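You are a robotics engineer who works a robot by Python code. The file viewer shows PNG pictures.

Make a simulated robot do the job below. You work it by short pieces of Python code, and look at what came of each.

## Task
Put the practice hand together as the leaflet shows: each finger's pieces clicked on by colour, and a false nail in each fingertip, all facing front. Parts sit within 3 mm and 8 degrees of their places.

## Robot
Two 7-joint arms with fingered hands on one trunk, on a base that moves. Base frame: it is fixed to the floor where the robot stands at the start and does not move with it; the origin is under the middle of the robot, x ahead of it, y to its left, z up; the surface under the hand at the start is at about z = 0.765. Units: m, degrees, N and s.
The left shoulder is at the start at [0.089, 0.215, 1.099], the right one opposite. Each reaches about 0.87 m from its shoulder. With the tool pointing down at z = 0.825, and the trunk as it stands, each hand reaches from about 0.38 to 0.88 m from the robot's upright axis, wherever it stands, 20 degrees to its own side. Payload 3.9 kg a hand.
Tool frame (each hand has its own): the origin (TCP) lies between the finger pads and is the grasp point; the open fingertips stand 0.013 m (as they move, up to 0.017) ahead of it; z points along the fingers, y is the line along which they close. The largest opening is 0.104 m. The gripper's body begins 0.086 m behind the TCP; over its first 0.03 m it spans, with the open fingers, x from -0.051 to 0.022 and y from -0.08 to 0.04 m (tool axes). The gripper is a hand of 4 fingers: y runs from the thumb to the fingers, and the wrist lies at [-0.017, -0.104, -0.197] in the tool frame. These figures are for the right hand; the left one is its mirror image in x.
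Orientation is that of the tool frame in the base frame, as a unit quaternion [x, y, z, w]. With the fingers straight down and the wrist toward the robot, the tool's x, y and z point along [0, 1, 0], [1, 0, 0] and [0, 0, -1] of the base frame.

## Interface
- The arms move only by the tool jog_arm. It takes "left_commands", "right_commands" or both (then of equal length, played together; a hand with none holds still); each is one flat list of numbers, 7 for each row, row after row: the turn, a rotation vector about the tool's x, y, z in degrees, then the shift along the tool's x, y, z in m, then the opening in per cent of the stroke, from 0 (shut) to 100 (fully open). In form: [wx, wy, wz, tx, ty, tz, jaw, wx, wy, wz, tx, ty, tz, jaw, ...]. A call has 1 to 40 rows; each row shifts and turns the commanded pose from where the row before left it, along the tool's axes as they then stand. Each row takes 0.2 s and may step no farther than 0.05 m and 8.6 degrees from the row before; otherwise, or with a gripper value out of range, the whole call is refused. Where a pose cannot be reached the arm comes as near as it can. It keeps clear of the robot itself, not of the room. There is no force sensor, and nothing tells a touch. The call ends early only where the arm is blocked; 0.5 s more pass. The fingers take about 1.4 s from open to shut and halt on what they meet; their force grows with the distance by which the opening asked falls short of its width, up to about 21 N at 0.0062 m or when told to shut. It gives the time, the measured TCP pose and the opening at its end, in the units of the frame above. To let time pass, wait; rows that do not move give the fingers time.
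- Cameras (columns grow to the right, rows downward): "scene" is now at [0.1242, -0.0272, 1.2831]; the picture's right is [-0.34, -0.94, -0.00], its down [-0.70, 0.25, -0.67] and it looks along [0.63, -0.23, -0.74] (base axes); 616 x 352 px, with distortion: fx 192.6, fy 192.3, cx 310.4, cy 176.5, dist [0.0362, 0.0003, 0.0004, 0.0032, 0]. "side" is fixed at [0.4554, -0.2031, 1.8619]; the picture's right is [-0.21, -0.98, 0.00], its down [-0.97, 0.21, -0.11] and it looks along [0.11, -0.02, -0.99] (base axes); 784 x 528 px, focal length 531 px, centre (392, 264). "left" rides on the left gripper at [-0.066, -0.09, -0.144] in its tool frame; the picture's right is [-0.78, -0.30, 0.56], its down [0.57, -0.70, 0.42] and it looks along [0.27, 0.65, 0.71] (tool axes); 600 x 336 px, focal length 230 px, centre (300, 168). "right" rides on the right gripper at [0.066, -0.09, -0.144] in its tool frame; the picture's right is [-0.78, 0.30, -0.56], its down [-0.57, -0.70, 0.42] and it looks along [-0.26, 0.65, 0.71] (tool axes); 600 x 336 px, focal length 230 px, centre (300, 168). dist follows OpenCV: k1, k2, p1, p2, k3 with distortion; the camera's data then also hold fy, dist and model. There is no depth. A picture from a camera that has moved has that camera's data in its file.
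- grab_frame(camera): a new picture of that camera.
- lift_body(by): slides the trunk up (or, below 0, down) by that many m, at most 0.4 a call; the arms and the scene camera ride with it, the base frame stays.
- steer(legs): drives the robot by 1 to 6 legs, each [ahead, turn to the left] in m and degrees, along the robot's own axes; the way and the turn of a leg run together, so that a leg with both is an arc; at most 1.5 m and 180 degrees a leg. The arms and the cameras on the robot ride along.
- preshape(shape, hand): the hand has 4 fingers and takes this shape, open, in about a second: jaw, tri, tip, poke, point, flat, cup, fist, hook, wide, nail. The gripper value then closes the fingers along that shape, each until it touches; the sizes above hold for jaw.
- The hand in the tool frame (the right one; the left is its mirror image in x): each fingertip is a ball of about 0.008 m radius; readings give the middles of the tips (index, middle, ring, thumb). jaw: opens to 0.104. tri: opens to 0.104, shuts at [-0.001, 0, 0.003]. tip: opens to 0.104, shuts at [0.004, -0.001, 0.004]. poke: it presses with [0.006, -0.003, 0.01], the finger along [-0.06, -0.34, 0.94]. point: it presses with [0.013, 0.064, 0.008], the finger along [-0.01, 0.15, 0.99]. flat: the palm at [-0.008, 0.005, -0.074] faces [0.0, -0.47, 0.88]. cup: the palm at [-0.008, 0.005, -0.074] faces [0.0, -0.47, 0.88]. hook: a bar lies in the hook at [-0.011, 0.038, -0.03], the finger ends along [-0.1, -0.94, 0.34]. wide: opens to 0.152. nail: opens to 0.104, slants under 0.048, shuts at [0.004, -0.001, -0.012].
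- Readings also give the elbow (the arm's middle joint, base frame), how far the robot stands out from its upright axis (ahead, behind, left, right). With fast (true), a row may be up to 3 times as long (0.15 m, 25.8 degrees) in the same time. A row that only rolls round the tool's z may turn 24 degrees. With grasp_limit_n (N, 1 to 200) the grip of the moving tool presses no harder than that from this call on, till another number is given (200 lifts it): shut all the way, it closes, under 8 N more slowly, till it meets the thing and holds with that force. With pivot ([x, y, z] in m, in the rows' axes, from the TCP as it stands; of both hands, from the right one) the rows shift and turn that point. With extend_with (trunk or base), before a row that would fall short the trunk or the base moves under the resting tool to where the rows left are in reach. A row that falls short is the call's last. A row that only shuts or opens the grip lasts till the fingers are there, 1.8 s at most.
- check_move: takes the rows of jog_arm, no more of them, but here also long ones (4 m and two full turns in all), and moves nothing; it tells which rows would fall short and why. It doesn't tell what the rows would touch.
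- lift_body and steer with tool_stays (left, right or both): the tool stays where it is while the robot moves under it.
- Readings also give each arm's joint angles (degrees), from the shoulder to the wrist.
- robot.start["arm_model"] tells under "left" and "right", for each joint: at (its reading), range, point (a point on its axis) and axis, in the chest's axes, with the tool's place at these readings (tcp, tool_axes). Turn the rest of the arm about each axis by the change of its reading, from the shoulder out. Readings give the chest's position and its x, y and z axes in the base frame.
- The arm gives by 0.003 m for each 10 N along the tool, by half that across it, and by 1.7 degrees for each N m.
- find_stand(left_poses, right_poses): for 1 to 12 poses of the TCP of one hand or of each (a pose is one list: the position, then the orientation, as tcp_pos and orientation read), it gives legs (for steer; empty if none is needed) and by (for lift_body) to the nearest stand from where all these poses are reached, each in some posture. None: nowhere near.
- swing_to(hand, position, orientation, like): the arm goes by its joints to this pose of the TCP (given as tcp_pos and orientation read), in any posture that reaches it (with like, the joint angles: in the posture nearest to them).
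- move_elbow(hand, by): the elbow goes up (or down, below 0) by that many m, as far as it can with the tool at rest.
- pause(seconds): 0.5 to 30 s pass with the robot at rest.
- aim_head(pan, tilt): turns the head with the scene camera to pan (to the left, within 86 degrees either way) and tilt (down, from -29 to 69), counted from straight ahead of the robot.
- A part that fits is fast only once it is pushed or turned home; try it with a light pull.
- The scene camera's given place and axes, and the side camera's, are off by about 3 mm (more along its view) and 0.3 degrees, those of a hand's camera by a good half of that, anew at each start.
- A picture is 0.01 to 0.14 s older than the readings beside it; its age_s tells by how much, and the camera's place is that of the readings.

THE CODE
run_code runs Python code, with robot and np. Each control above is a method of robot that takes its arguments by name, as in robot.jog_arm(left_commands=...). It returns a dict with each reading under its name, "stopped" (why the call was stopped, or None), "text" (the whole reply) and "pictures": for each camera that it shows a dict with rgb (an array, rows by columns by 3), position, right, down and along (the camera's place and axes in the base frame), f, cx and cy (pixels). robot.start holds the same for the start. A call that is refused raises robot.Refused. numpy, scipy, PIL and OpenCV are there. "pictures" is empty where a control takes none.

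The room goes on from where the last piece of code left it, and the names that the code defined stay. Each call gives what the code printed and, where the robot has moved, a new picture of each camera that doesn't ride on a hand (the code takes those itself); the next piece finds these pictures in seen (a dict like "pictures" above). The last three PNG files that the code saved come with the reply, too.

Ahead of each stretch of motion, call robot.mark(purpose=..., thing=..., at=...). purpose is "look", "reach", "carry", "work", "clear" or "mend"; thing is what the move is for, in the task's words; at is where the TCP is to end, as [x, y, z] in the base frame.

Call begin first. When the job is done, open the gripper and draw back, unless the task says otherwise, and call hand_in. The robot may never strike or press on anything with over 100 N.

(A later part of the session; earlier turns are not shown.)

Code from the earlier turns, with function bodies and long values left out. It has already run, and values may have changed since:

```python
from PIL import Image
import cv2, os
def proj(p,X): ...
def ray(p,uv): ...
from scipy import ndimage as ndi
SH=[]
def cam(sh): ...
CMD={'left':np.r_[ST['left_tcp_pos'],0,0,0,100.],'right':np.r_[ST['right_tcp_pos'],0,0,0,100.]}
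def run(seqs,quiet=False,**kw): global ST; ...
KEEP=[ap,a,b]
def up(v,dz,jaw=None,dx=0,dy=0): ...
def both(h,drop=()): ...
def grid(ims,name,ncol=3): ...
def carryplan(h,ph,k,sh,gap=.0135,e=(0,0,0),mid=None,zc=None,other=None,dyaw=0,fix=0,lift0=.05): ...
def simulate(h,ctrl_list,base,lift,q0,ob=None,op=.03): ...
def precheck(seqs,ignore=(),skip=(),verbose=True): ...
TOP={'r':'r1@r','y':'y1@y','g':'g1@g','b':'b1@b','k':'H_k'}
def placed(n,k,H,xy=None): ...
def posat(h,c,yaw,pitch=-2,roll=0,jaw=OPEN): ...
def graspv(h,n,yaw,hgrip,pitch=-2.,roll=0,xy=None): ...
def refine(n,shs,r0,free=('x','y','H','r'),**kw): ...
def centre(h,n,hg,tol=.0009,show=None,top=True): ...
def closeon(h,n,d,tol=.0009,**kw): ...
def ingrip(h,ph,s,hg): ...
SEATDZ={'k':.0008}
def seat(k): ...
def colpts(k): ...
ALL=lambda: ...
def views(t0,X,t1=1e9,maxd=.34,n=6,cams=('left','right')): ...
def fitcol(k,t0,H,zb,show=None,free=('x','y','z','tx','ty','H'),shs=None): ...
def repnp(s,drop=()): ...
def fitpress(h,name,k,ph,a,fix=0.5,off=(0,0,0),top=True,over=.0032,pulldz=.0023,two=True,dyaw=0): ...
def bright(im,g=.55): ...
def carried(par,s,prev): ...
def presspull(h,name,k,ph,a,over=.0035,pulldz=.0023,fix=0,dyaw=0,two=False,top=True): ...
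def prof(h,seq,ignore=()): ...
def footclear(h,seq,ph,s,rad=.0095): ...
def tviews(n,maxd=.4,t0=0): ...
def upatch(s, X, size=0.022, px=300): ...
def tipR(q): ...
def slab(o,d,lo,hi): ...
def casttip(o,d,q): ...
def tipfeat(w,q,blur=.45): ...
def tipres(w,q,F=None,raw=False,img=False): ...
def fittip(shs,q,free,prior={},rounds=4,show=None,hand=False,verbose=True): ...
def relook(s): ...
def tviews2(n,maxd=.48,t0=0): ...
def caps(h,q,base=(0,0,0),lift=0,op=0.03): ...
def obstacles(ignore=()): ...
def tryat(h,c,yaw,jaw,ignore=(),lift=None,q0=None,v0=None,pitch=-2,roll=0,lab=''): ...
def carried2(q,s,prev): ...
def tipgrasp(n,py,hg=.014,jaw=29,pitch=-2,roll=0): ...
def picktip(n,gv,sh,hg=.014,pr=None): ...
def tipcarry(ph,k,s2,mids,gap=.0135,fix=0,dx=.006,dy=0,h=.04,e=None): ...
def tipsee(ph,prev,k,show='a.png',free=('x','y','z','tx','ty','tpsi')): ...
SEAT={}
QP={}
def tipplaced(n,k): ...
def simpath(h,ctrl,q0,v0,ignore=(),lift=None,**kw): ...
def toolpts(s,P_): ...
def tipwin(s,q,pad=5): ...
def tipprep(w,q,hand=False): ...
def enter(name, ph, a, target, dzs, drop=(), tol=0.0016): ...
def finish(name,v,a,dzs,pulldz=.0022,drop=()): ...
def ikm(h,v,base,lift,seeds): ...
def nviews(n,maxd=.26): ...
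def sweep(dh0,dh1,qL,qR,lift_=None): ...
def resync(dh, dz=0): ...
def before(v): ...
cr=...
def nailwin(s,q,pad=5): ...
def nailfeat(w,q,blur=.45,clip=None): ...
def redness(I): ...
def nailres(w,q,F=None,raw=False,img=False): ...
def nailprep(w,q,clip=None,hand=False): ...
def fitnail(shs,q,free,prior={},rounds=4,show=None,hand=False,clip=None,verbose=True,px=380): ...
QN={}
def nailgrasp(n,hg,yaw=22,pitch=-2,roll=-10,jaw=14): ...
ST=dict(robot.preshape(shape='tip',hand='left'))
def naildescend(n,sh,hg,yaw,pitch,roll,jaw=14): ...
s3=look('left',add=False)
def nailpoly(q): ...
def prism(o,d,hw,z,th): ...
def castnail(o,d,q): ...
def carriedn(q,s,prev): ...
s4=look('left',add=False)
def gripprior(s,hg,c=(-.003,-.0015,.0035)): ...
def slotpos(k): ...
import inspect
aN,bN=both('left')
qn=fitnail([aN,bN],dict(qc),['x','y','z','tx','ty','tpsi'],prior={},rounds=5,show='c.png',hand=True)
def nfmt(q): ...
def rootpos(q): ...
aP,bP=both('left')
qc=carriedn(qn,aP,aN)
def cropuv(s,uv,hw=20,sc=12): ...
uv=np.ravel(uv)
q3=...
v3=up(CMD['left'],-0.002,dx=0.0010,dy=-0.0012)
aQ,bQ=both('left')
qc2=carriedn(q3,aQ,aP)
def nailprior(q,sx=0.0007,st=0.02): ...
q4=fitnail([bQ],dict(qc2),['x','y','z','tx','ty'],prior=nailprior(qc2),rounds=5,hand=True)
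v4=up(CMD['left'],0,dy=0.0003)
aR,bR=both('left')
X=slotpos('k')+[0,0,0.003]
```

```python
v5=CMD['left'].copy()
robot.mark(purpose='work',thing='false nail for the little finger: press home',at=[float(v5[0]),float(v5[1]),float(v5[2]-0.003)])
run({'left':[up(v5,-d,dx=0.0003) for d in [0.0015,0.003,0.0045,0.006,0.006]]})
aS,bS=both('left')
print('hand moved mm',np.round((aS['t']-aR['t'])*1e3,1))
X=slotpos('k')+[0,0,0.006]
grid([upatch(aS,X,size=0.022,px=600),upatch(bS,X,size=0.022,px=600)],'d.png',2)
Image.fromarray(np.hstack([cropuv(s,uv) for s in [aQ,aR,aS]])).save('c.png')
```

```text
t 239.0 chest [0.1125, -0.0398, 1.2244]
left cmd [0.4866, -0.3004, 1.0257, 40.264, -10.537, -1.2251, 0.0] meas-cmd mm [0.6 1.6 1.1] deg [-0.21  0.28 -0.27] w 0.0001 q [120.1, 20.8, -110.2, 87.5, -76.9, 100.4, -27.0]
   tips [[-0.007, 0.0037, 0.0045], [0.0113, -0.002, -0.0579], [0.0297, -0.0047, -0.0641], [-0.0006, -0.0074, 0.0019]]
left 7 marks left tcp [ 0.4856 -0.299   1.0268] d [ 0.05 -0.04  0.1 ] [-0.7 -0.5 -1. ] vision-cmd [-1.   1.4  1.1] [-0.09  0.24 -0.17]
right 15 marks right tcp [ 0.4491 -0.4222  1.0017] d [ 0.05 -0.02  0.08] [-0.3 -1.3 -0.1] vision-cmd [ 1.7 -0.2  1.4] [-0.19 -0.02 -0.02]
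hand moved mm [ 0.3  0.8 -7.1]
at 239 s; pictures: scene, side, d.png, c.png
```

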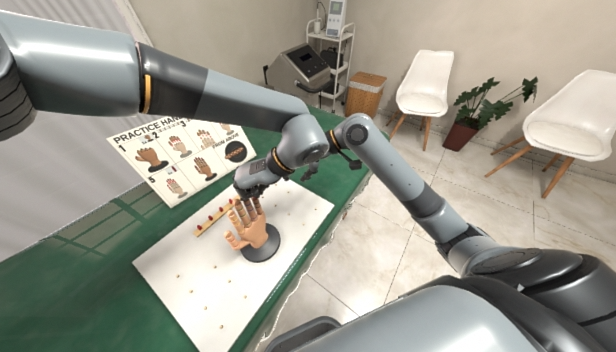

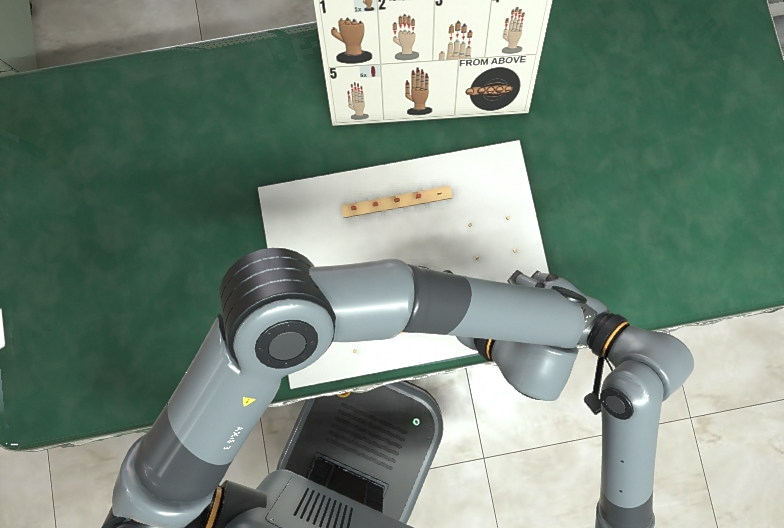

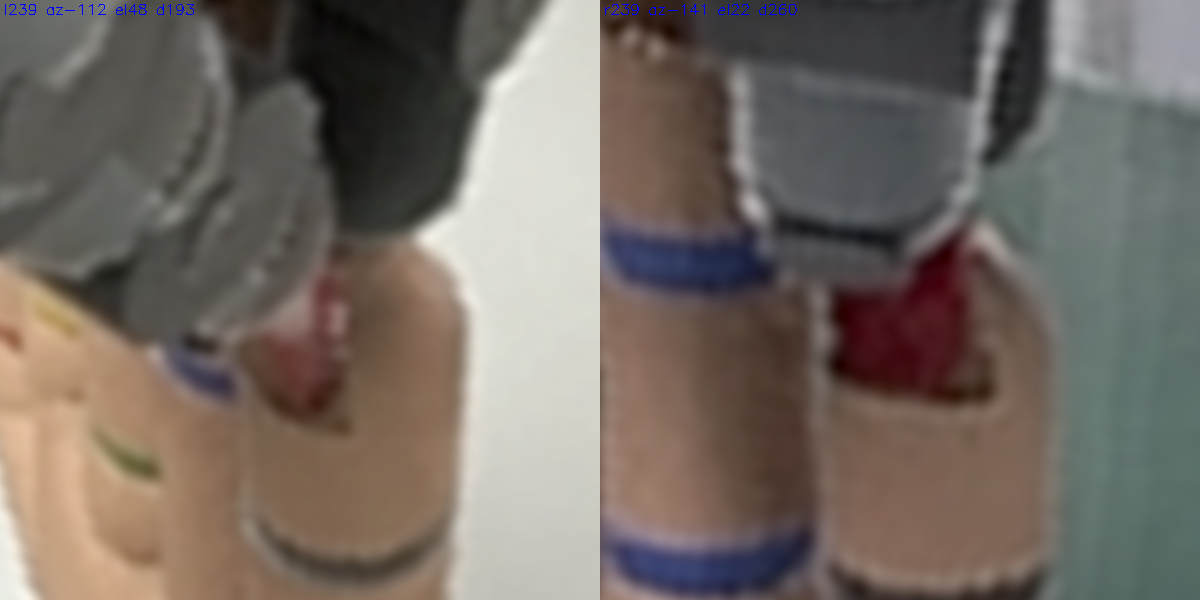

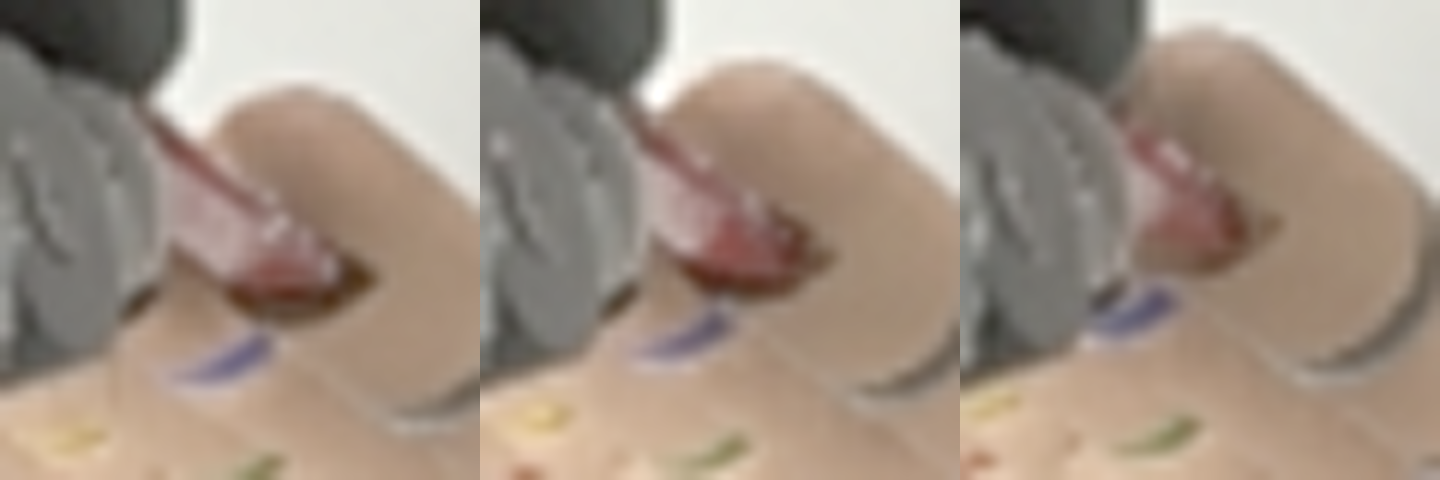

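```python
for p in ST['left_fingertips']: print(np.round((aS['t']+aS['R']@np.array(p))*1e3,1))
qc3=carriedn(qc2,aS,aQ); print(nfmt(qc3))
for dz in [0,0.002,0.004]:
    q_=dict(qc3); q_['z']+=dz
    q5=fitnail([bS],q_,['x','y','z'],prior={'x':(0.4881,0.0005),'y':(-0.301,0.001),'z':(q_['z'],0.004)},rounds=4,hand=True,clip=slotpos('k')[2],show='c.png')
im=np.array(s3['p']['rgb'])
Image.fromarray(cv2.resize(im[10:115,270:360],None,fx=9,fy=9,interpolation=cv2.INTER_CUBIC)).save('d.png')
print(len(KEEP))
```

```text
[ 493.6 -301.5 1023.2]
[ 468.2 -297.4 1083.2]
[ 453.4 -285.7 1088.4]
[ 480.7 -304.  1023.6]
{'x': 488.3, 'y': -300.4, 'z': 999.4, 'tx': -0.0, 'ty': 1.1, 'tpsi': -2.8}
nail {'x': 488.1, 'y': -301.0, 'z': 999.3, 'tx': -0.0, 'ty': 1.1, 'tpsi': -2.8} sd {'x': 0.35, 'y': 0.3, 'z': 1.51} sg [7.0]
nail {'x': 488.1, 'y': -301.0, 'z': 999.5, 'tx': -0.0, 'ty': 1.1, 'tpsi': -2.8} sd {'x': 0.33, 'y': 0.28, 'z': 1.03} sg [7.0]
nail {'x': 488.1, 'y': -300.8, 'z': 999.9, 'tx': -0.0, 'ty': 1.1, 'tpsi': -2.8} sd {'x': 0.33, 'y': 0.29, 'z': 0.84} sg [7.4]
143
at 239 s; pictures: c.png, d.png
```

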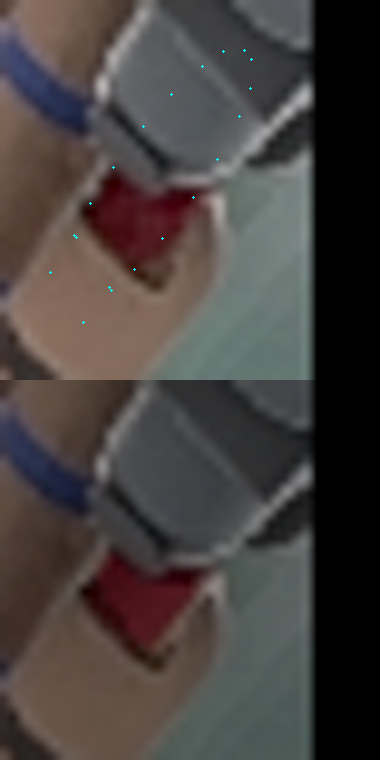

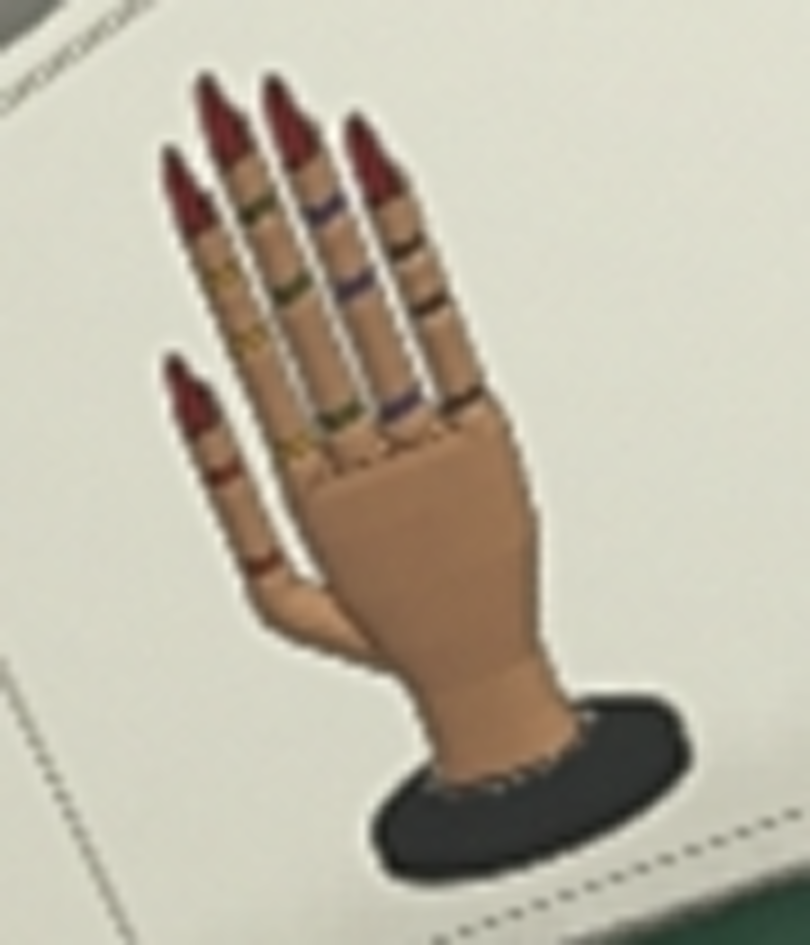

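```python
print(SEAT); print(TOP); print(SEATDZ)
# find best leaflet view among kept shots
best=[]
allsh=list(KEEP)+list(SH)+[s3,s4 if isinstance(s4,dict) and 'p' in s4 else s3]
Xl=np.array([0.87,-0.27,0.86])
c=cam(s3); o=np.array(s3['p']['position']); print(o, ray(c,np.array([318,60])))
for i,s in enumerate(allsh):
    try:
        c=cam(s); u=np.ravel(proj(c,Xl)); H_,W_=s['p']['rgb'].shape[:2]
        d=np.linalg.norm(np.array(s['p']['position'])-Xl)
        if 30<u[0]<W_-30 and 50<u[1]<H_-30 and np.dot(Xl-np.array(s['p']['position']),s['p']['along'])>0: best.append((round(s['p']['f']/np.dot(Xl-np.array(s['p']['position']),s['p']['along'])),i,s['cam'],np.round(u)))
    except Exception as e: pass
best.sort(key=lambda t:-t[0]); print(best[:12])
```

```text
{'k': array([ 0.493 , -0.3011,  0.9844]), 'b': array([ 0.4933, -0.2773,  1.0064]), 'y': array([ 0.494 , -0.2295,  1.    ]), 'g': array([ 0.4938, -0.2532,  1.016 ]), 'r': array([ 0.4952, -0.1973,  0.9368])}
{'r': 'r1@r', 'y': 'y2@y', 'g': 'g2@g', 'b': 'b2@b', 'k': 'k2@k'}
{'k': 0}
[ 0.6254 -0.4561  0.9736] [ 0.8566  0.2802 -0.4333]
[(798, 125, 'left', array([231.,  83.])), (794, 67, 'left', array([192., 101.])), (792, 68, 'left', array([193., 101.])), (792, 126, 'left', array([232.,  84.])), (771, 108, 'left', array([164., 120.])), (770, 109, 'left', array([165., 121.])), (769, 27, 'left', array([164., 220.])), (752, 127, 'left', array([245.,  96.])), (752, 129, 'left', array([245.,  96.])), (752, 177, 'left', array([245.,  96.])), (752, 178, 'left', array([245.,  96.])), (750, 102, 'left', array([390., 146.]))]
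at 239 s; pictures: none, as the robot has not moved
```

```python
from PIL import ImageDraw
def prof1(im,p0,p1,n=400,w=0.6):
    t=np.linspace(0,1,n)[:,None]; p0=np.array(p0);p1=np.array(p1); d=(p1-p0)/np.linalg.norm(p1-p0); nn=np.array([-d[1],d[0]])
    out=0
    for o in [-w,0,w]:
        P_=p0+(p1-p0)*t+o*nn
        out=out+np.stack([ndi.map_coordinates(im[...,c].astype(float),[P_[:,1],P_[:,0]],order=1) for c in range(3)],1)/3
    return out
im=np.array(s3['p']['rgb'])
cv_=lambda x,y:((x+.5)/9-.5+270,(y+.5)/9-.5+10)
lines={'k':((470,432),(345,85)),'b':((408,435),(262,45)),'g':((348,445),(195,42))}
import matplotlib
matplotlib.use('Agg'); import matplotlib.pyplot as plt
fig,axs=plt.subplots(3,2,figsize=(14,9))
imr=np.array(bN['p']['rgb']); cr=cam(bN)
for i,(k_,(p0,p1)) in enumerate(lines.items()):
    pr_=prof1(im,cv_(*p0),cv_(*p1),w=0.3)
    for c,cc in enumerate('rgb'): axs[i,0].plot(pr_[:,c],cc)
    axs[i,0].grid(); axs[i,0].set_xticks(range(0,401,20))
    zz=np.linspace(0.92,1.05,400); q=QP[k_]
    a_=np.radians(-141); 
    Pw=np.stack([np.full(400,q['x']+q['r']*np.cos(a_-0.3)),np.full(400,q['y']+q['r']*np.sin(a_-0.3)),zz],1)
    u=proj(cr,Pw)
    for c,cc in enumerate('rgb'): axs[i,1].plot(zz*1e3,ndi.map_coordinates(imr[...,c].astype(float),[u[:,1],u[:,0]],order=1),cc)
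    axs[i,1].set_xticks(range(920,1051,10)); axs[i,1].grid()
plt.tight_layout(); plt.savefig('c.png')
```

```text
Traceback (most recent call last):
  File "code188", line 12, in <module>
    import matplotlib
ModuleNotFoundError: No module named 'matplotlib'
at 239 s; pictures: none, as the robot has not moved
```

```python
def plot(Y,x0,x1,ticks,W=700,H=260):
    img=np.full((H,W,3),255,np.uint8)
    for t_ in ticks:
        x=int((t_-x0)/(x1-x0)*(W-1)); cv2.line(img,(x,0),(x,H),(210,210,210),1); cv2.putText(img,str(t_),(x-10,H-4),0,0.3,(0,0,0),1)
    for c,cc in enumerate([(255,0,0),(0,160,0),(0,0,255)]):
        pts_=np.stack([np.linspace(0,W-1,len(Y)),H-Y[:,c]],1).astype(np.int32); cv2.polylines(img,[pts_],False,cc,1)
    return img
rowsI=[]
imr=np.array(bN['p']['rgb']); cr=cam(bN)
for i,(k_,(p0,p1)) in enumerate(lines.items()):
    pr_=prof1(im,cv_(*p0),cv_(*p1),w=0.3)
    zz=np.linspace(0.91,1.05,400); q=QP[k_]; a_=np.radians(-160)
    Pw=np.stack([np.full(400,q['x']+q['r']*np.cos(a_)),np.full(400,q['y']+q['r']*np.sin(a_)),zz],1)
    u=proj(cr,Pw)
    Y=np.stack([ndi.map_coordinates(imr[...,c].astype(float),[u[:,1],u[:,0]],order=1) for c in range(3)],1)
    rowsI.append(np.hstack([plot(pr_,0,399,range(0,400,20)),plot(Y,910,1050,range(910,1051,10))]))
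Image.fromarray(np.vstack(rowsI)).save('c.png')
```

```text
at 239 s; pictures: c.png
```

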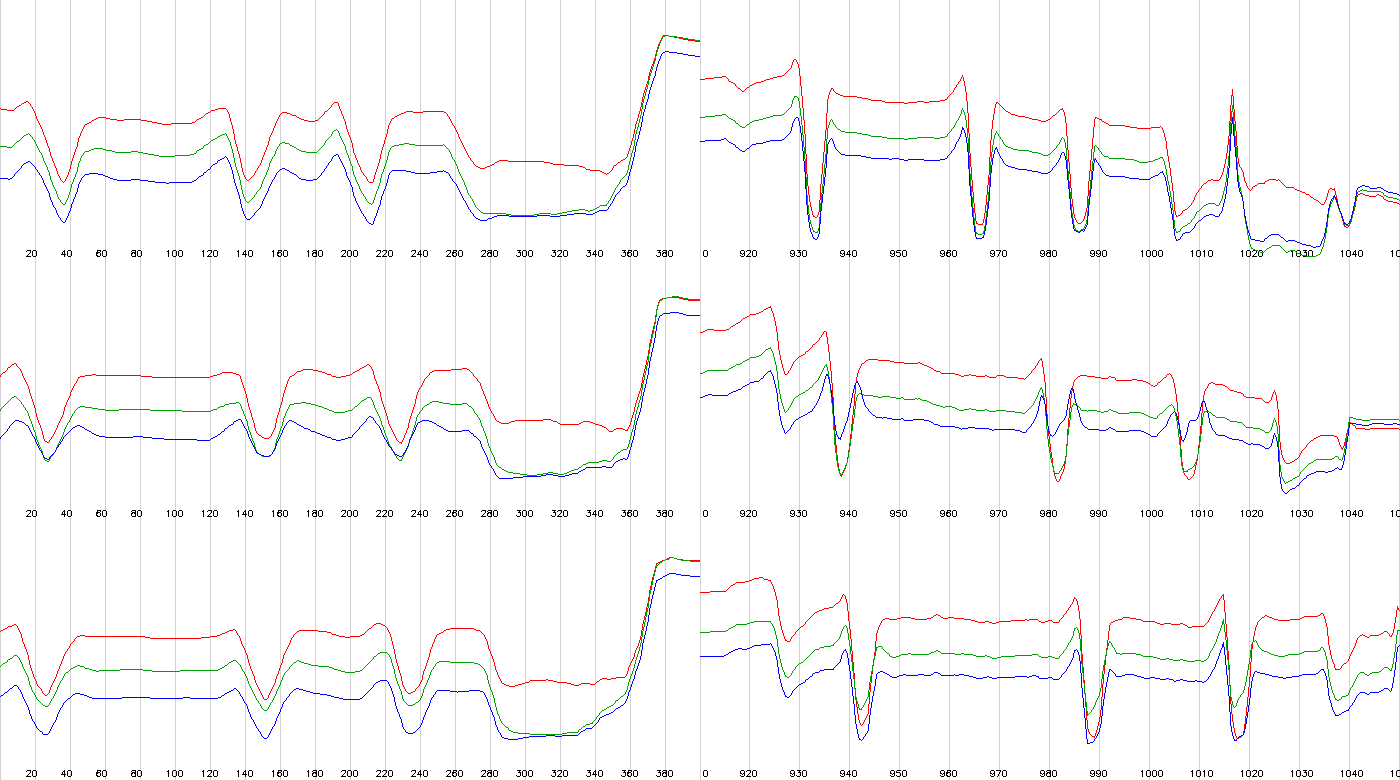

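```python
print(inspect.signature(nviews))
cands=[]
for n_ in ['n0','n1','n2','n3','n4']:
    q=QN[n_]; X=np.array([q['x'],q['y'],q['z']+0.02])
    for i,s in enumerate(KEEP):
        try:
            o=np.array(s['p']['position']); dd=np.dot(X-o,s['p']['along']); u=np.ravel(proj(cam(s),X))
            if dd>0 and 20<u[0]<580 and 20<u[1]<316 and dd<0.22: cands.append((round(dd,3),n_,i,s['cam'],round(np.degrees(np.arcsin((o-X)[2]/np.linalg.norm(o-X))))))
        except: pass
cands.sort(); print(cands[:30])
ims=[]
seen_=set()
for c_ in cands:
    if (c_[1],c_[2]) in seen_: continue
    seen_.add((c_[1],c_[2])); q=QN[c_[1]]; s=KEEP[c_[2]]
    ims.append((c_,upatch(s,np.array([q['x'],q['y'],q['z']+0.015]),size=0.025,px=240)))
    if len(ims)>=20: break
grid([i[1] for i in ims],'c.png',5)
```

```text
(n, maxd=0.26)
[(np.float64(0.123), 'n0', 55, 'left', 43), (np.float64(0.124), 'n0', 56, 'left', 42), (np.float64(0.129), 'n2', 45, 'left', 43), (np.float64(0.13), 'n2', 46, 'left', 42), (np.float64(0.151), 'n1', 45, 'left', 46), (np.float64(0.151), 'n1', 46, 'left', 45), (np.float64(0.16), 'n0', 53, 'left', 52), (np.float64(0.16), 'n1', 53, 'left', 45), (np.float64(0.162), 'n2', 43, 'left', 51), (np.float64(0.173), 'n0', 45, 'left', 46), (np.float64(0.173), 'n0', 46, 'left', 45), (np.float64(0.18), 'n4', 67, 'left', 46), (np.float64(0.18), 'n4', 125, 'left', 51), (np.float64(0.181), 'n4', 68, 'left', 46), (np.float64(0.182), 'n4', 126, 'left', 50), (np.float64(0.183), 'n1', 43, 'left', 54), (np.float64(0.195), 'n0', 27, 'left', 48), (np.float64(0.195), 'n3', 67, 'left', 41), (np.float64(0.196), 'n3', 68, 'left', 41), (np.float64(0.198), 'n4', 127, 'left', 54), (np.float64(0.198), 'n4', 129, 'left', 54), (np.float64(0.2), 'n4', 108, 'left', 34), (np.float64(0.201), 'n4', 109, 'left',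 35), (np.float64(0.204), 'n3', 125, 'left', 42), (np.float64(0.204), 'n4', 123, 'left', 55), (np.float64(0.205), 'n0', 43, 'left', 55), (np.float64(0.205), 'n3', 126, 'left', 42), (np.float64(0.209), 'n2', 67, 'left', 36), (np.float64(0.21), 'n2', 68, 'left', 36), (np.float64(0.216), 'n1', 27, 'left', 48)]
at 239 s; pictures: c.png
```

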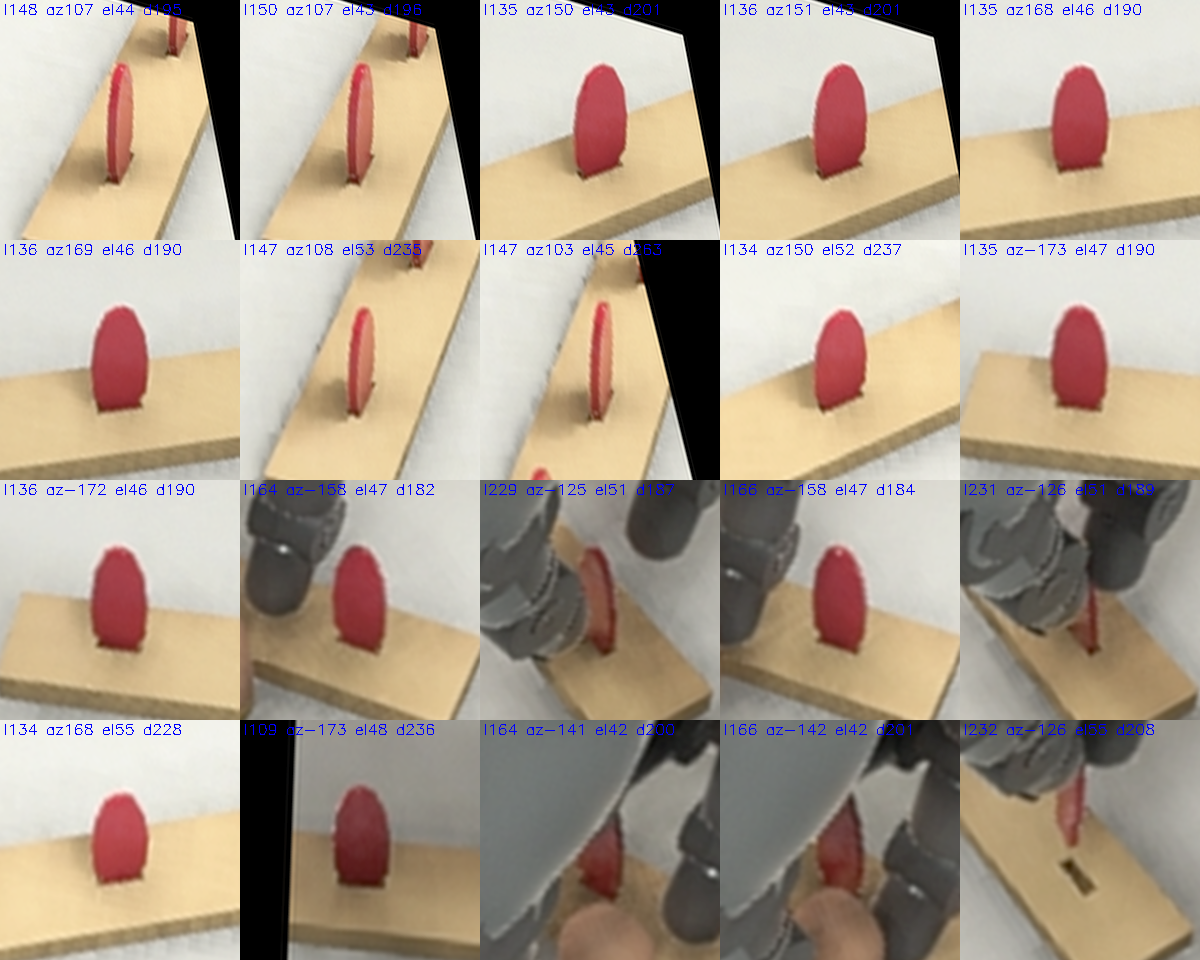

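```python
v6=CMD['left'].copy()
robot.mark(purpose='mend',thing='false nail for the little finger: grip anew, higher',at=[float(v6[0]),float(v6[1]),float(v6[2]+0.005)])
run({'left':[up(v6,0,jaw=12),up(v6,0.0025,jaw=12),up(v6,0.0055,jaw=12)]})
aT,bT=both('left')
X=slotpos('k')+[0,0,0.015]
grid([upatch(aT,X,size=0.025,px=600),upatch(bT,X,size=0.025,px=600)],'d.png',2)
q_=dict(qc3); q_['z']=1.002
q5=fitnail([aT,bT],q_,['x','y','z','tx','ty'],prior={'x':(0.4881,0.0005),'y':(-0.301,0.001),'tx':(0,0.05),'ty':(0,0.05)},rounds=5,hand=True,clip=slotpos('k')[2],show='c.png')
for p in ST['left_fingertips']: print(np.round((aT['t']+aT['R']@np.array(p))*1e3,1))
```

```text
t 240.8 chest [0.1126, -0.0398, 1.2243]
left cmd [0.4866, -0.3004, 1.0312, 40.264, -10.537, -1.2251, 12.0] meas-cmd mm [0.7 0.3 2.9] deg [-0.21  0.28 -0.27] w 0.0117 q [120.6, 21.3, -109.9, 87.5, -76.7, 100.8, -27.4]
   tips [[-0.0082, 0.0127, 0.0042], [0.011, -0.0034, -0.0466], [0.0297, -0.0074, -0.0534], [-0.0003, -0.0145, 0.0018]]
left 8 marks left tcp [ 0.4856 -0.2998  1.0341] d [-0.05  0.03  0.02] [ 0.1  0.4 -0.3] vision-cmd [-1.   0.6  2.9] [-0.21  0.36 -0.17]
right 15 marks right tcp [ 0.4491 -0.4223  1.0017] d [ 0.06 -0.    0.08] [-0.4 -1.2 -0.3] vision-cmd [ 1.7 -0.2  1.4] [-0.19 -0.03 -0.03]
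nail {'x': 488.1, 'y': -300.4, 'z': 1003.7, 'tx': 0.6, 'ty': 3.3, 'tpsi': -2.8} sd {'x': 0.28, 'y': 0.3, 'z': 0.54, 'tx': 1.02, 'ty': 0.57} sg [11.7, 8.9]
[ 501.1 -297.5 1032.4]
[ 469.1 -298.1 1079.2]
[ 453.1 -287.  1084.8]
[ 475.2 -309.1 1029.8]
at 241 s; pictures: scene, side, d.png, c.png
```

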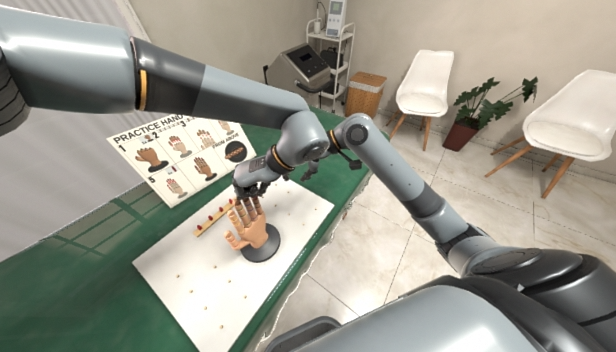

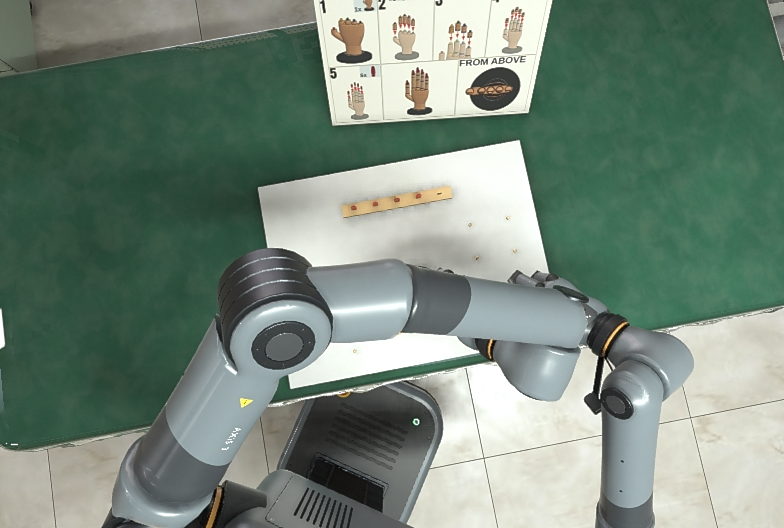

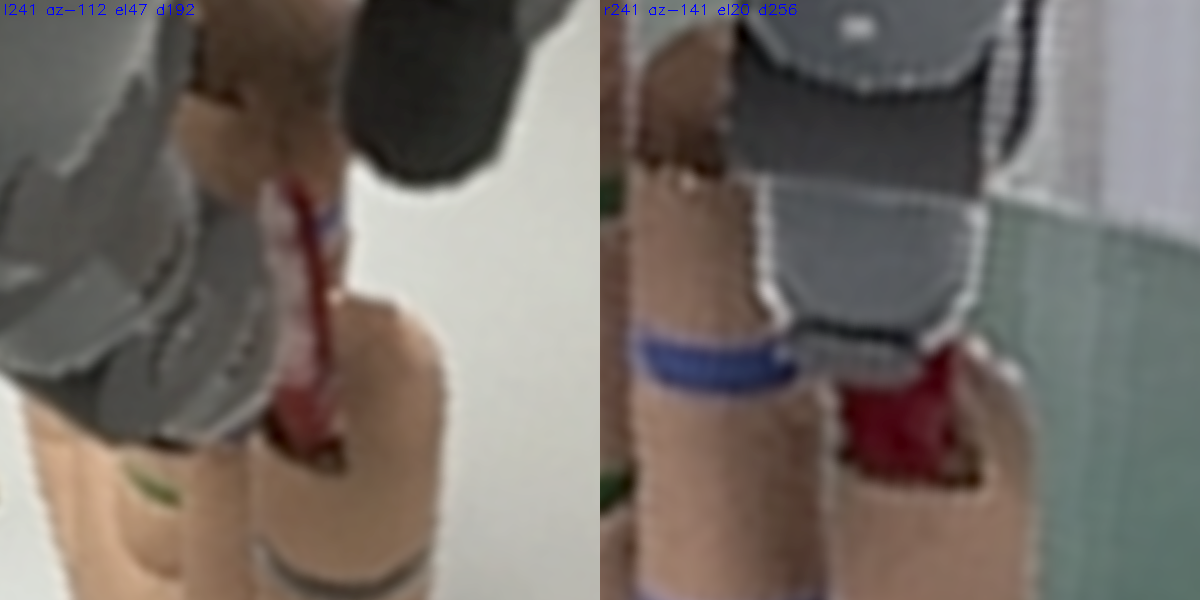

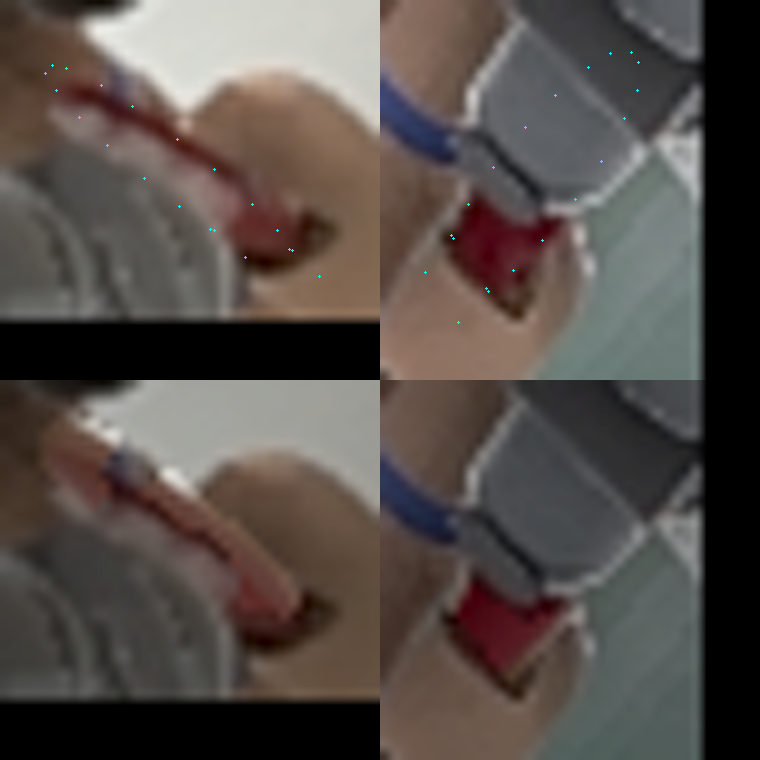

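```python
v7=up(CMD['left'],-0.0025)
robot.mark(purpose='work',thing='false nail for the little finger: press home',at=[float(v7[0]),float(v7[1]),float(v7[2])])
run({'left':[v7,up(v7,0,jaw=0)]},grasp_limit_n=200)
aU,bU=both('left')
for p in ST['left_fingertips']: print(np.round((aU['t']+aU['R']@np.array(p))*1e3,1))
v8=CMD['left'].copy()
run({'left':[up(v8,-0.002),up(v8,-0.004)]})
aV,bV=both('left')
print('hand moved',np.round((aV['t']-aU['t'])*1e3,1))
for p in ST['left_fingertips']: print(np.round((aV['t']+aV['R']@np.array(p))*1e3,1))
X=slotpos('k')+[0,0,0.01]
grid([upatch(s,X,size=0.02,px=500) for s in [aU,bU,aV,bV]],'d.png',2)
```

```text
t 241.9 chest [0.1126, -0.04, 1.2243]
left cmd [0.4866, -0.3004, 1.0287, 40.264, -10.537, -1.2251, 0.0] meas-cmd mm [-0.6  0.8  1.5] deg [-0.21  0.28 -0.27] w 0.0001 q [120.3, 20.9, -110.0, 87.2, -76.8, 100.6, -27.3]
   tips [[-0.007, 0.005, 0.0035], [0.0105, -0.0029, -0.0465], [0.0304, -0.0067, -0.0553], [0.0012, -0.0057, 0.0031]]
left 8 marks left tcp [ 0.4857 -0.2998  1.0301] d [ 0.06 -0.03  0.07] [-0.6  0.2 -0.3] vision-cmd [-0.9  0.6  1.3] [-0.21  0.35 -0.24]
right 15 marks right tcp [ 0.4491 -0.4223  1.0016] d [ 0.06 -0.    0.07] [-0.4 -1.3 -0.3] vision-cmd [ 1.7 -0.3  1.3] [-0.19 -0.03 -0.03]
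[ 494.4 -301.6 1027.6]
[ 469.9 -298.2 1075.1]
[ 452.9 -286.2 1082.7]
[ 481.1 -302.2 1026. ]
t 242.7 chest [0.1123, -0.0398, 1.2244]
left cmd [0.4866, -0.3004, 1.0247, 40.264, -10.537, -1.2251, 0.0] meas-cmd mm [0.7 0.5 2.7] deg [-0.28  0.17 -0.12] w 0.0001 q [120.0, 20.7, -110.2, 87.1, -77.0, 100.4, -27.2]
   tips [[-0.0069, 0.0029, 0.0021], [0.0116, -0.003, -0.0551], [0.0302, -0.0062, -0.0633], [0.0037, -0.0034, 0.0006]]
left 9 marks left tcp [ 0.4858 -0.3004  1.027 ] d [ 0.14 -0.1   0.08] [-1.3 -0.3  1. ] vision-cmd [-0.8 -0.   2.2] [-0.06  0.15 -0.19]
right 15 marks right tcp [ 0.4489 -0.4223  1.0017] d [ 0.07 -0.02  0.09] [-0.3 -1.2 -0.2] vision-cmd [ 1.5 -0.3  1.4] [-0.18 -0.03 -0.03]
hand moved [ 0.1 -0.6 -3.1]
[ 492.7 -303.6 1025.6]
[ 467.7 -299.  1080.4]
[ 452.1 -287.6 1087.5]
[ 480.9 -299.7 1025.7]
at 243 s; pictures: scene, side, d.png
```

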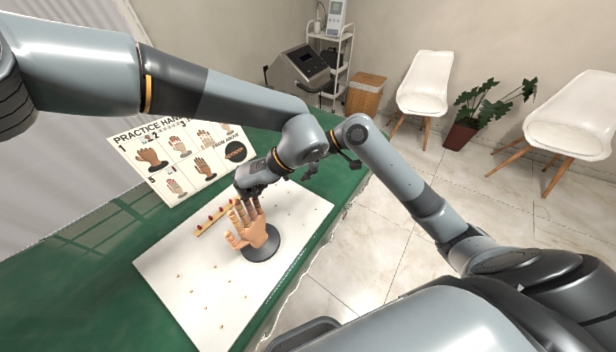

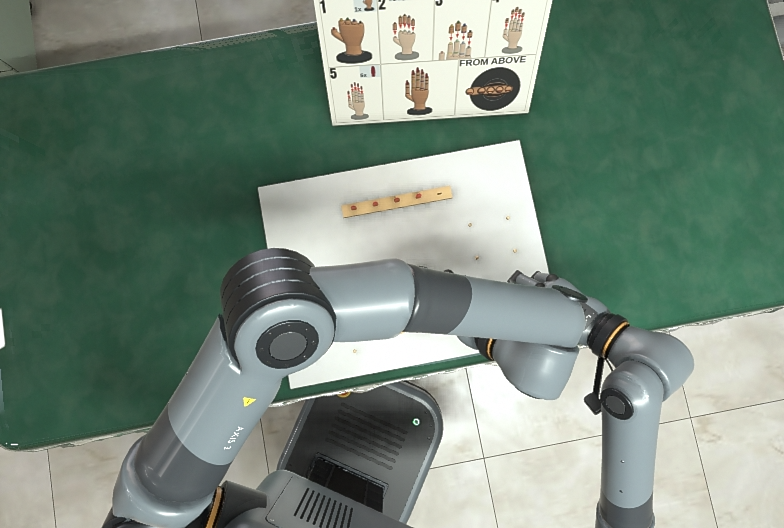

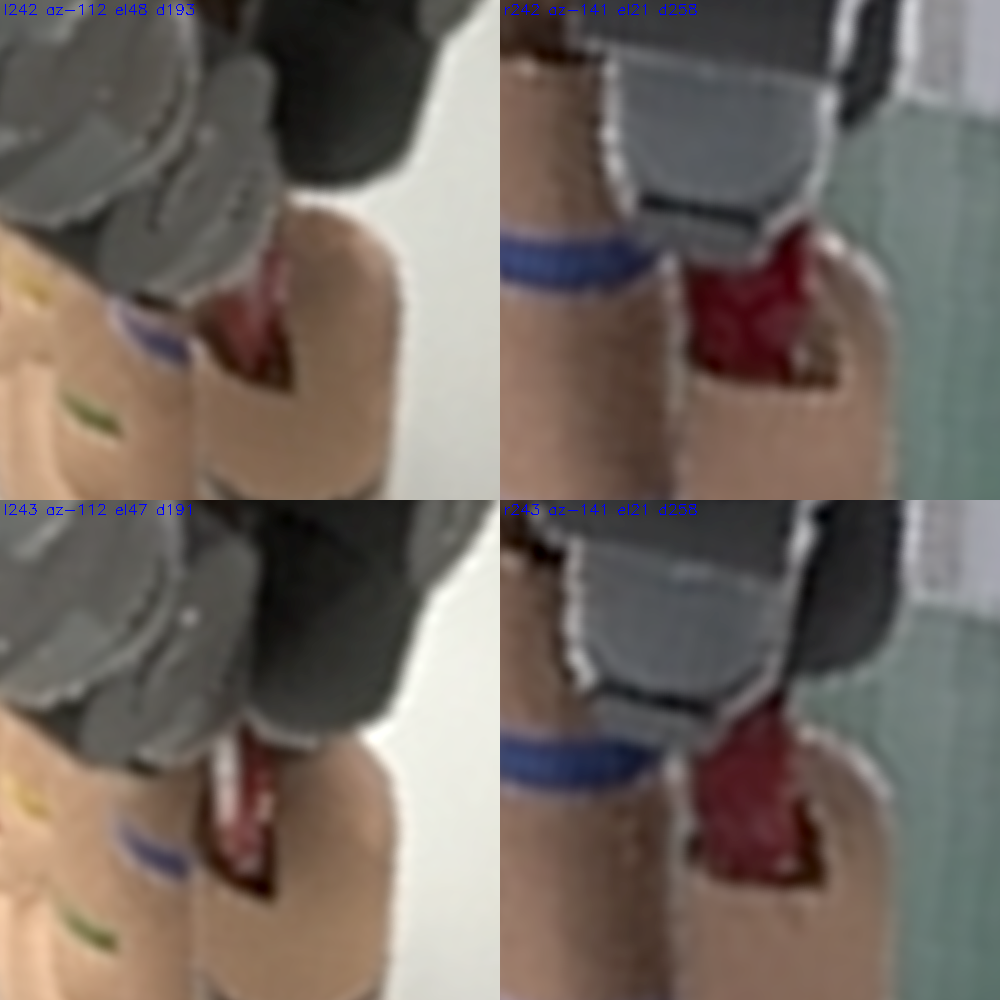

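```python
for shs in [[aT,bT],[aU,bU],[aV,bV]]:
    qt=fittip(shs,dict(QP['k']),['x','y','z','tpsi'],rounds=6,hand=True,show='c.png')
for k_ in 'bgy':
    qq=fittip([bV],dict(QP[k_]),['x','y','z','tpsi'],prior={k:(QP[k_][k],0.0007) for k in 'xyz'},rounds=3,hand=True)
X=slotpos('k')+[0.004,0,-0.03]
grid([upatch(s,X,size=0.06,px=500) for s in [aU,bU,aV,bV]],'d.png',2)
```

```text
tip {'x': 492.9, 'y': -300.7, 'z': 984.1, 'tx': 0.0, 'ty': 0.0, 'tpsi': -2.7, 'r': 8.6, 'H': 29.0, 'hd': 0.0, 'dl': 10.0, 'u0': 3.2, 'ts': 2.8, 'ws': 9.8, 'hr': 3.8} sd {'x': 0.04, 'y': 0.06, 'z': 0.07, 'tpsi': 0.76} sg [np.float64(6.0), np.float64(9.2)]
tip {'x': 492.6, 'y': -300.8, 'z': 984.4, 'tx': 0.0, 'ty': 0.0, 'tpsi': -4.0, 'r': 8.6, 'H': 29.0, 'hd': 0.0, 'dl': 10.0, 'u0': 3.2, 'ts': 2.8, 'ws': 9.8, 'hr': 3.8} sd {'x': 0.04, 'y': 0.06, 'z': 0.07, 'tpsi': 0.52} sg [np.float64(5.3), np.float64(9.5)]
tip {'x': 491.8, 'y': -301.9, 'z': 985.0, 'tx': 0.0, 'ty': 0.0, 'tpsi': -8.7, 'r': 8.6, 'H': 29.0, 'hd': 0.0, 'dl': 10.0, 'u0': 3.2, 'ts': 2.8, 'ws': 9.8, 'hr': 3.8} sd {'x': 0.03, 'y': 0.05, 'z': 0.06, 'tpsi': 0.54} sg [np.float64(5.9), np.float64(7.2)]
tip {'x': 493.2, 'y': -277.3, 'z': 1006.3, 'tx': 0.0, 'ty': 0.0, 'tpsi': -7.6, 'r': 8.7, 'H': 31.0, 'hd': 0.0, 'dl': 12.0, 'u0': 3.2, 'ts': 2.9, 'ws': 10.0, 'hr': 3.7} sd {'x': 0.21, 'y': 0.21, 'z': 0.13, 'tpsi': 3.79} sg [np.float64(8.5)]
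tip {'x': 493.7, 'y': -253.4, 'z': 1016.1, 'tx': 0.0, 'ty': 0.0, 'tpsi': -3.3, 'r': 9.1, 'H': 32.8, 'hd': 0.0, 'dl': 13.4, 'u0': 3.3, 'ts': 2.9, 'ws': 10.2, 'hr': 3.7} sd {'x': 0.13, 'y': 0.14, 'z': 0.07, 'tpsi': 1.82} sg [np.float64(8.2)]
tip {'x': 494.3, 'y': -229.3, 'z': 1000.1, 'tx': 0.0, 'ty': 0.0, 'tpsi': -1.8, 'r': 9.0, 'H': 30.5, 'hd': 0.0, 'dl': 11.3, 'u0': 3.3, 'ts': 2.9, 'ws': 10.2, 'hr': 3.7} sd {'x': 0.12, 'y': 0.14, 'z': 0.08, 'tpsi': 1.33} sg [np.float64(11.3)]
at 243 s; pictures: c.png, d.png
```

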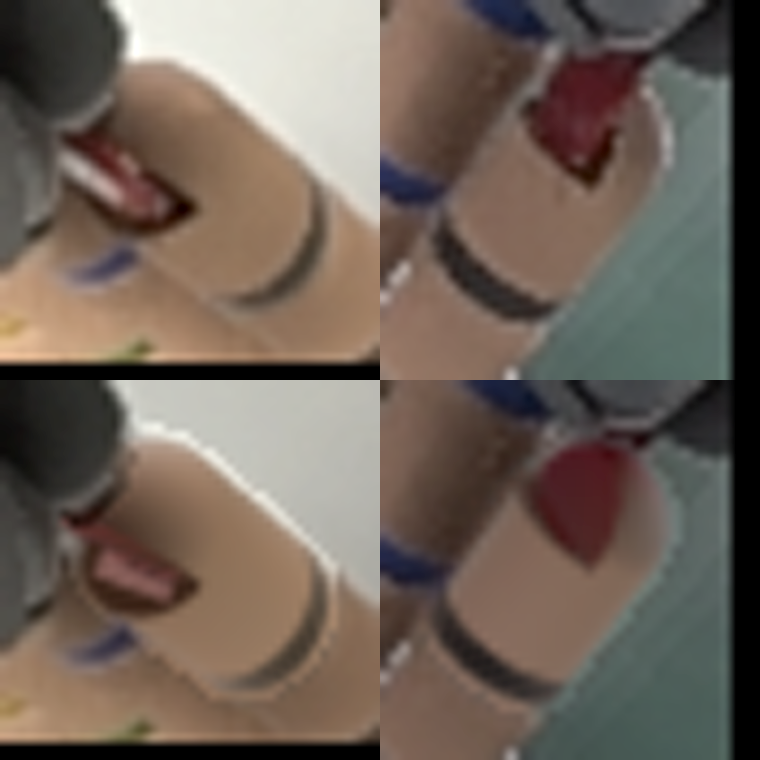

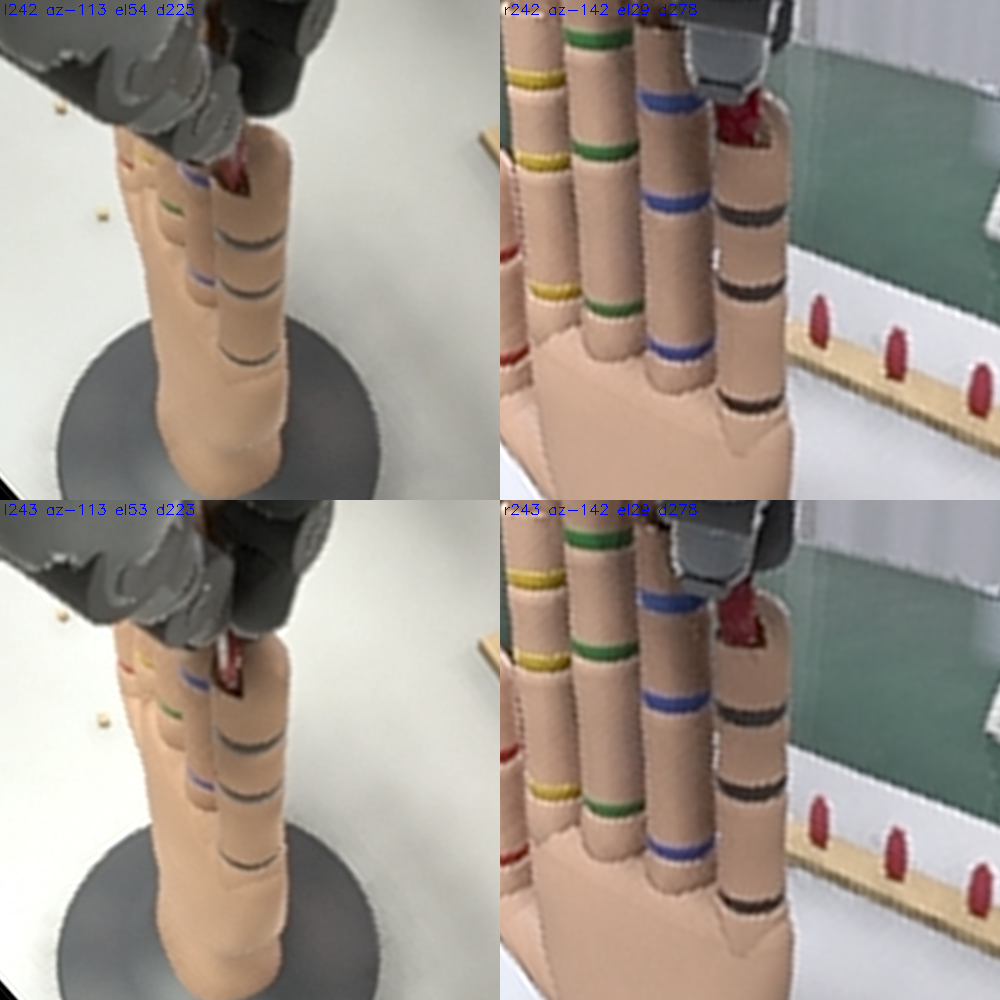

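```python
v9=CMD['left'].copy()
robot.mark(purpose='mend',thing='false nail for the little finger: let go, to press it from above',at=[float(v9[0]),float(v9[1]),float(v9[2]+0.019)])
run({'left':[up(v9,0.001,jaw=12),up(v9,0.004,jaw=12),up(v9,0.012,jaw=12),up(v9,0.019,jaw=12)]},grasp_limit_n=5)
aW,bW=both('left')
qt=fittip([aW,bW],dict(QP['k']),['x','y','z','tpsi'],rounds=6,hand=True)
for p in ST['left_fingertips']: print(np.round((aW['t']+aW['R']@np.array(p))*1e3,1))
X=slotpos('k')+[0,0,0.018]
grid([upatch(s,X,size=0.03,px=600) for s in [aW,bW]],'d.png',2)
```

```text
t 244.1 chest [0.1127, -0.0401, 1.2243]
left cmd [0.4866, -0.3004, 1.0437, 40.264, -10.537, -1.2251, 12.0] meas-cmd mm [0.5 1.3 2. ] deg [-0.21  0.28 -0.27] w 0.0128 q [121.5, 22.2, -109.2, 87.7, -76.3, 101.8, -28.2]
   tips [[-0.0079, 0.0133, 0.0035], [0.0113, -0.0041, -0.0461], [0.0303, -0.0067, -0.0549], [-0.0002, -0.0145, 0.0032]]
left 8 marks left tcp [ 0.4864 -0.2999  1.0451] d [ 0.01  0.02 -0.04] [0.1 0.1 0. ] vision-cmd [-0.2  0.5  1.3] [-0.1   0.33 -0.14]
right 15 marks right tcp [ 0.4492 -0.4225  1.0015] d [ 0.05 -0.02  0.08] [-0.3 -1.2 -0.2] vision-cmd [ 1.8 -0.4  1.2] [-0.17 -0.01 -0.02]
tip {'x': 492.6, 'y': -301.2, 'z': 984.3, 'tx': 0.0, 'ty': 0.0, 'tpsi': -7.6, 'r': 8.6, 'H': 29.0, 'hd': 0.0, 'dl': 10.0, 'u0': 3.2, 'ts': 2.8, 'ws': 9.8, 'hr': 3.8} sd {'x': 0.04, 'y': 0.05, 'z': 0.05, 'tpsi': 0.98} sg [np.float64(7.9), np.float64(7.4)]
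[ 502.  -297.1 1044.1]
[ 469.2 -298.5 1089.5]
[ 453.8 -286.5 1097.3]
[ 476.1 -308.9 1039.4]
at 244 s; pictures: scene, side, d.png
```

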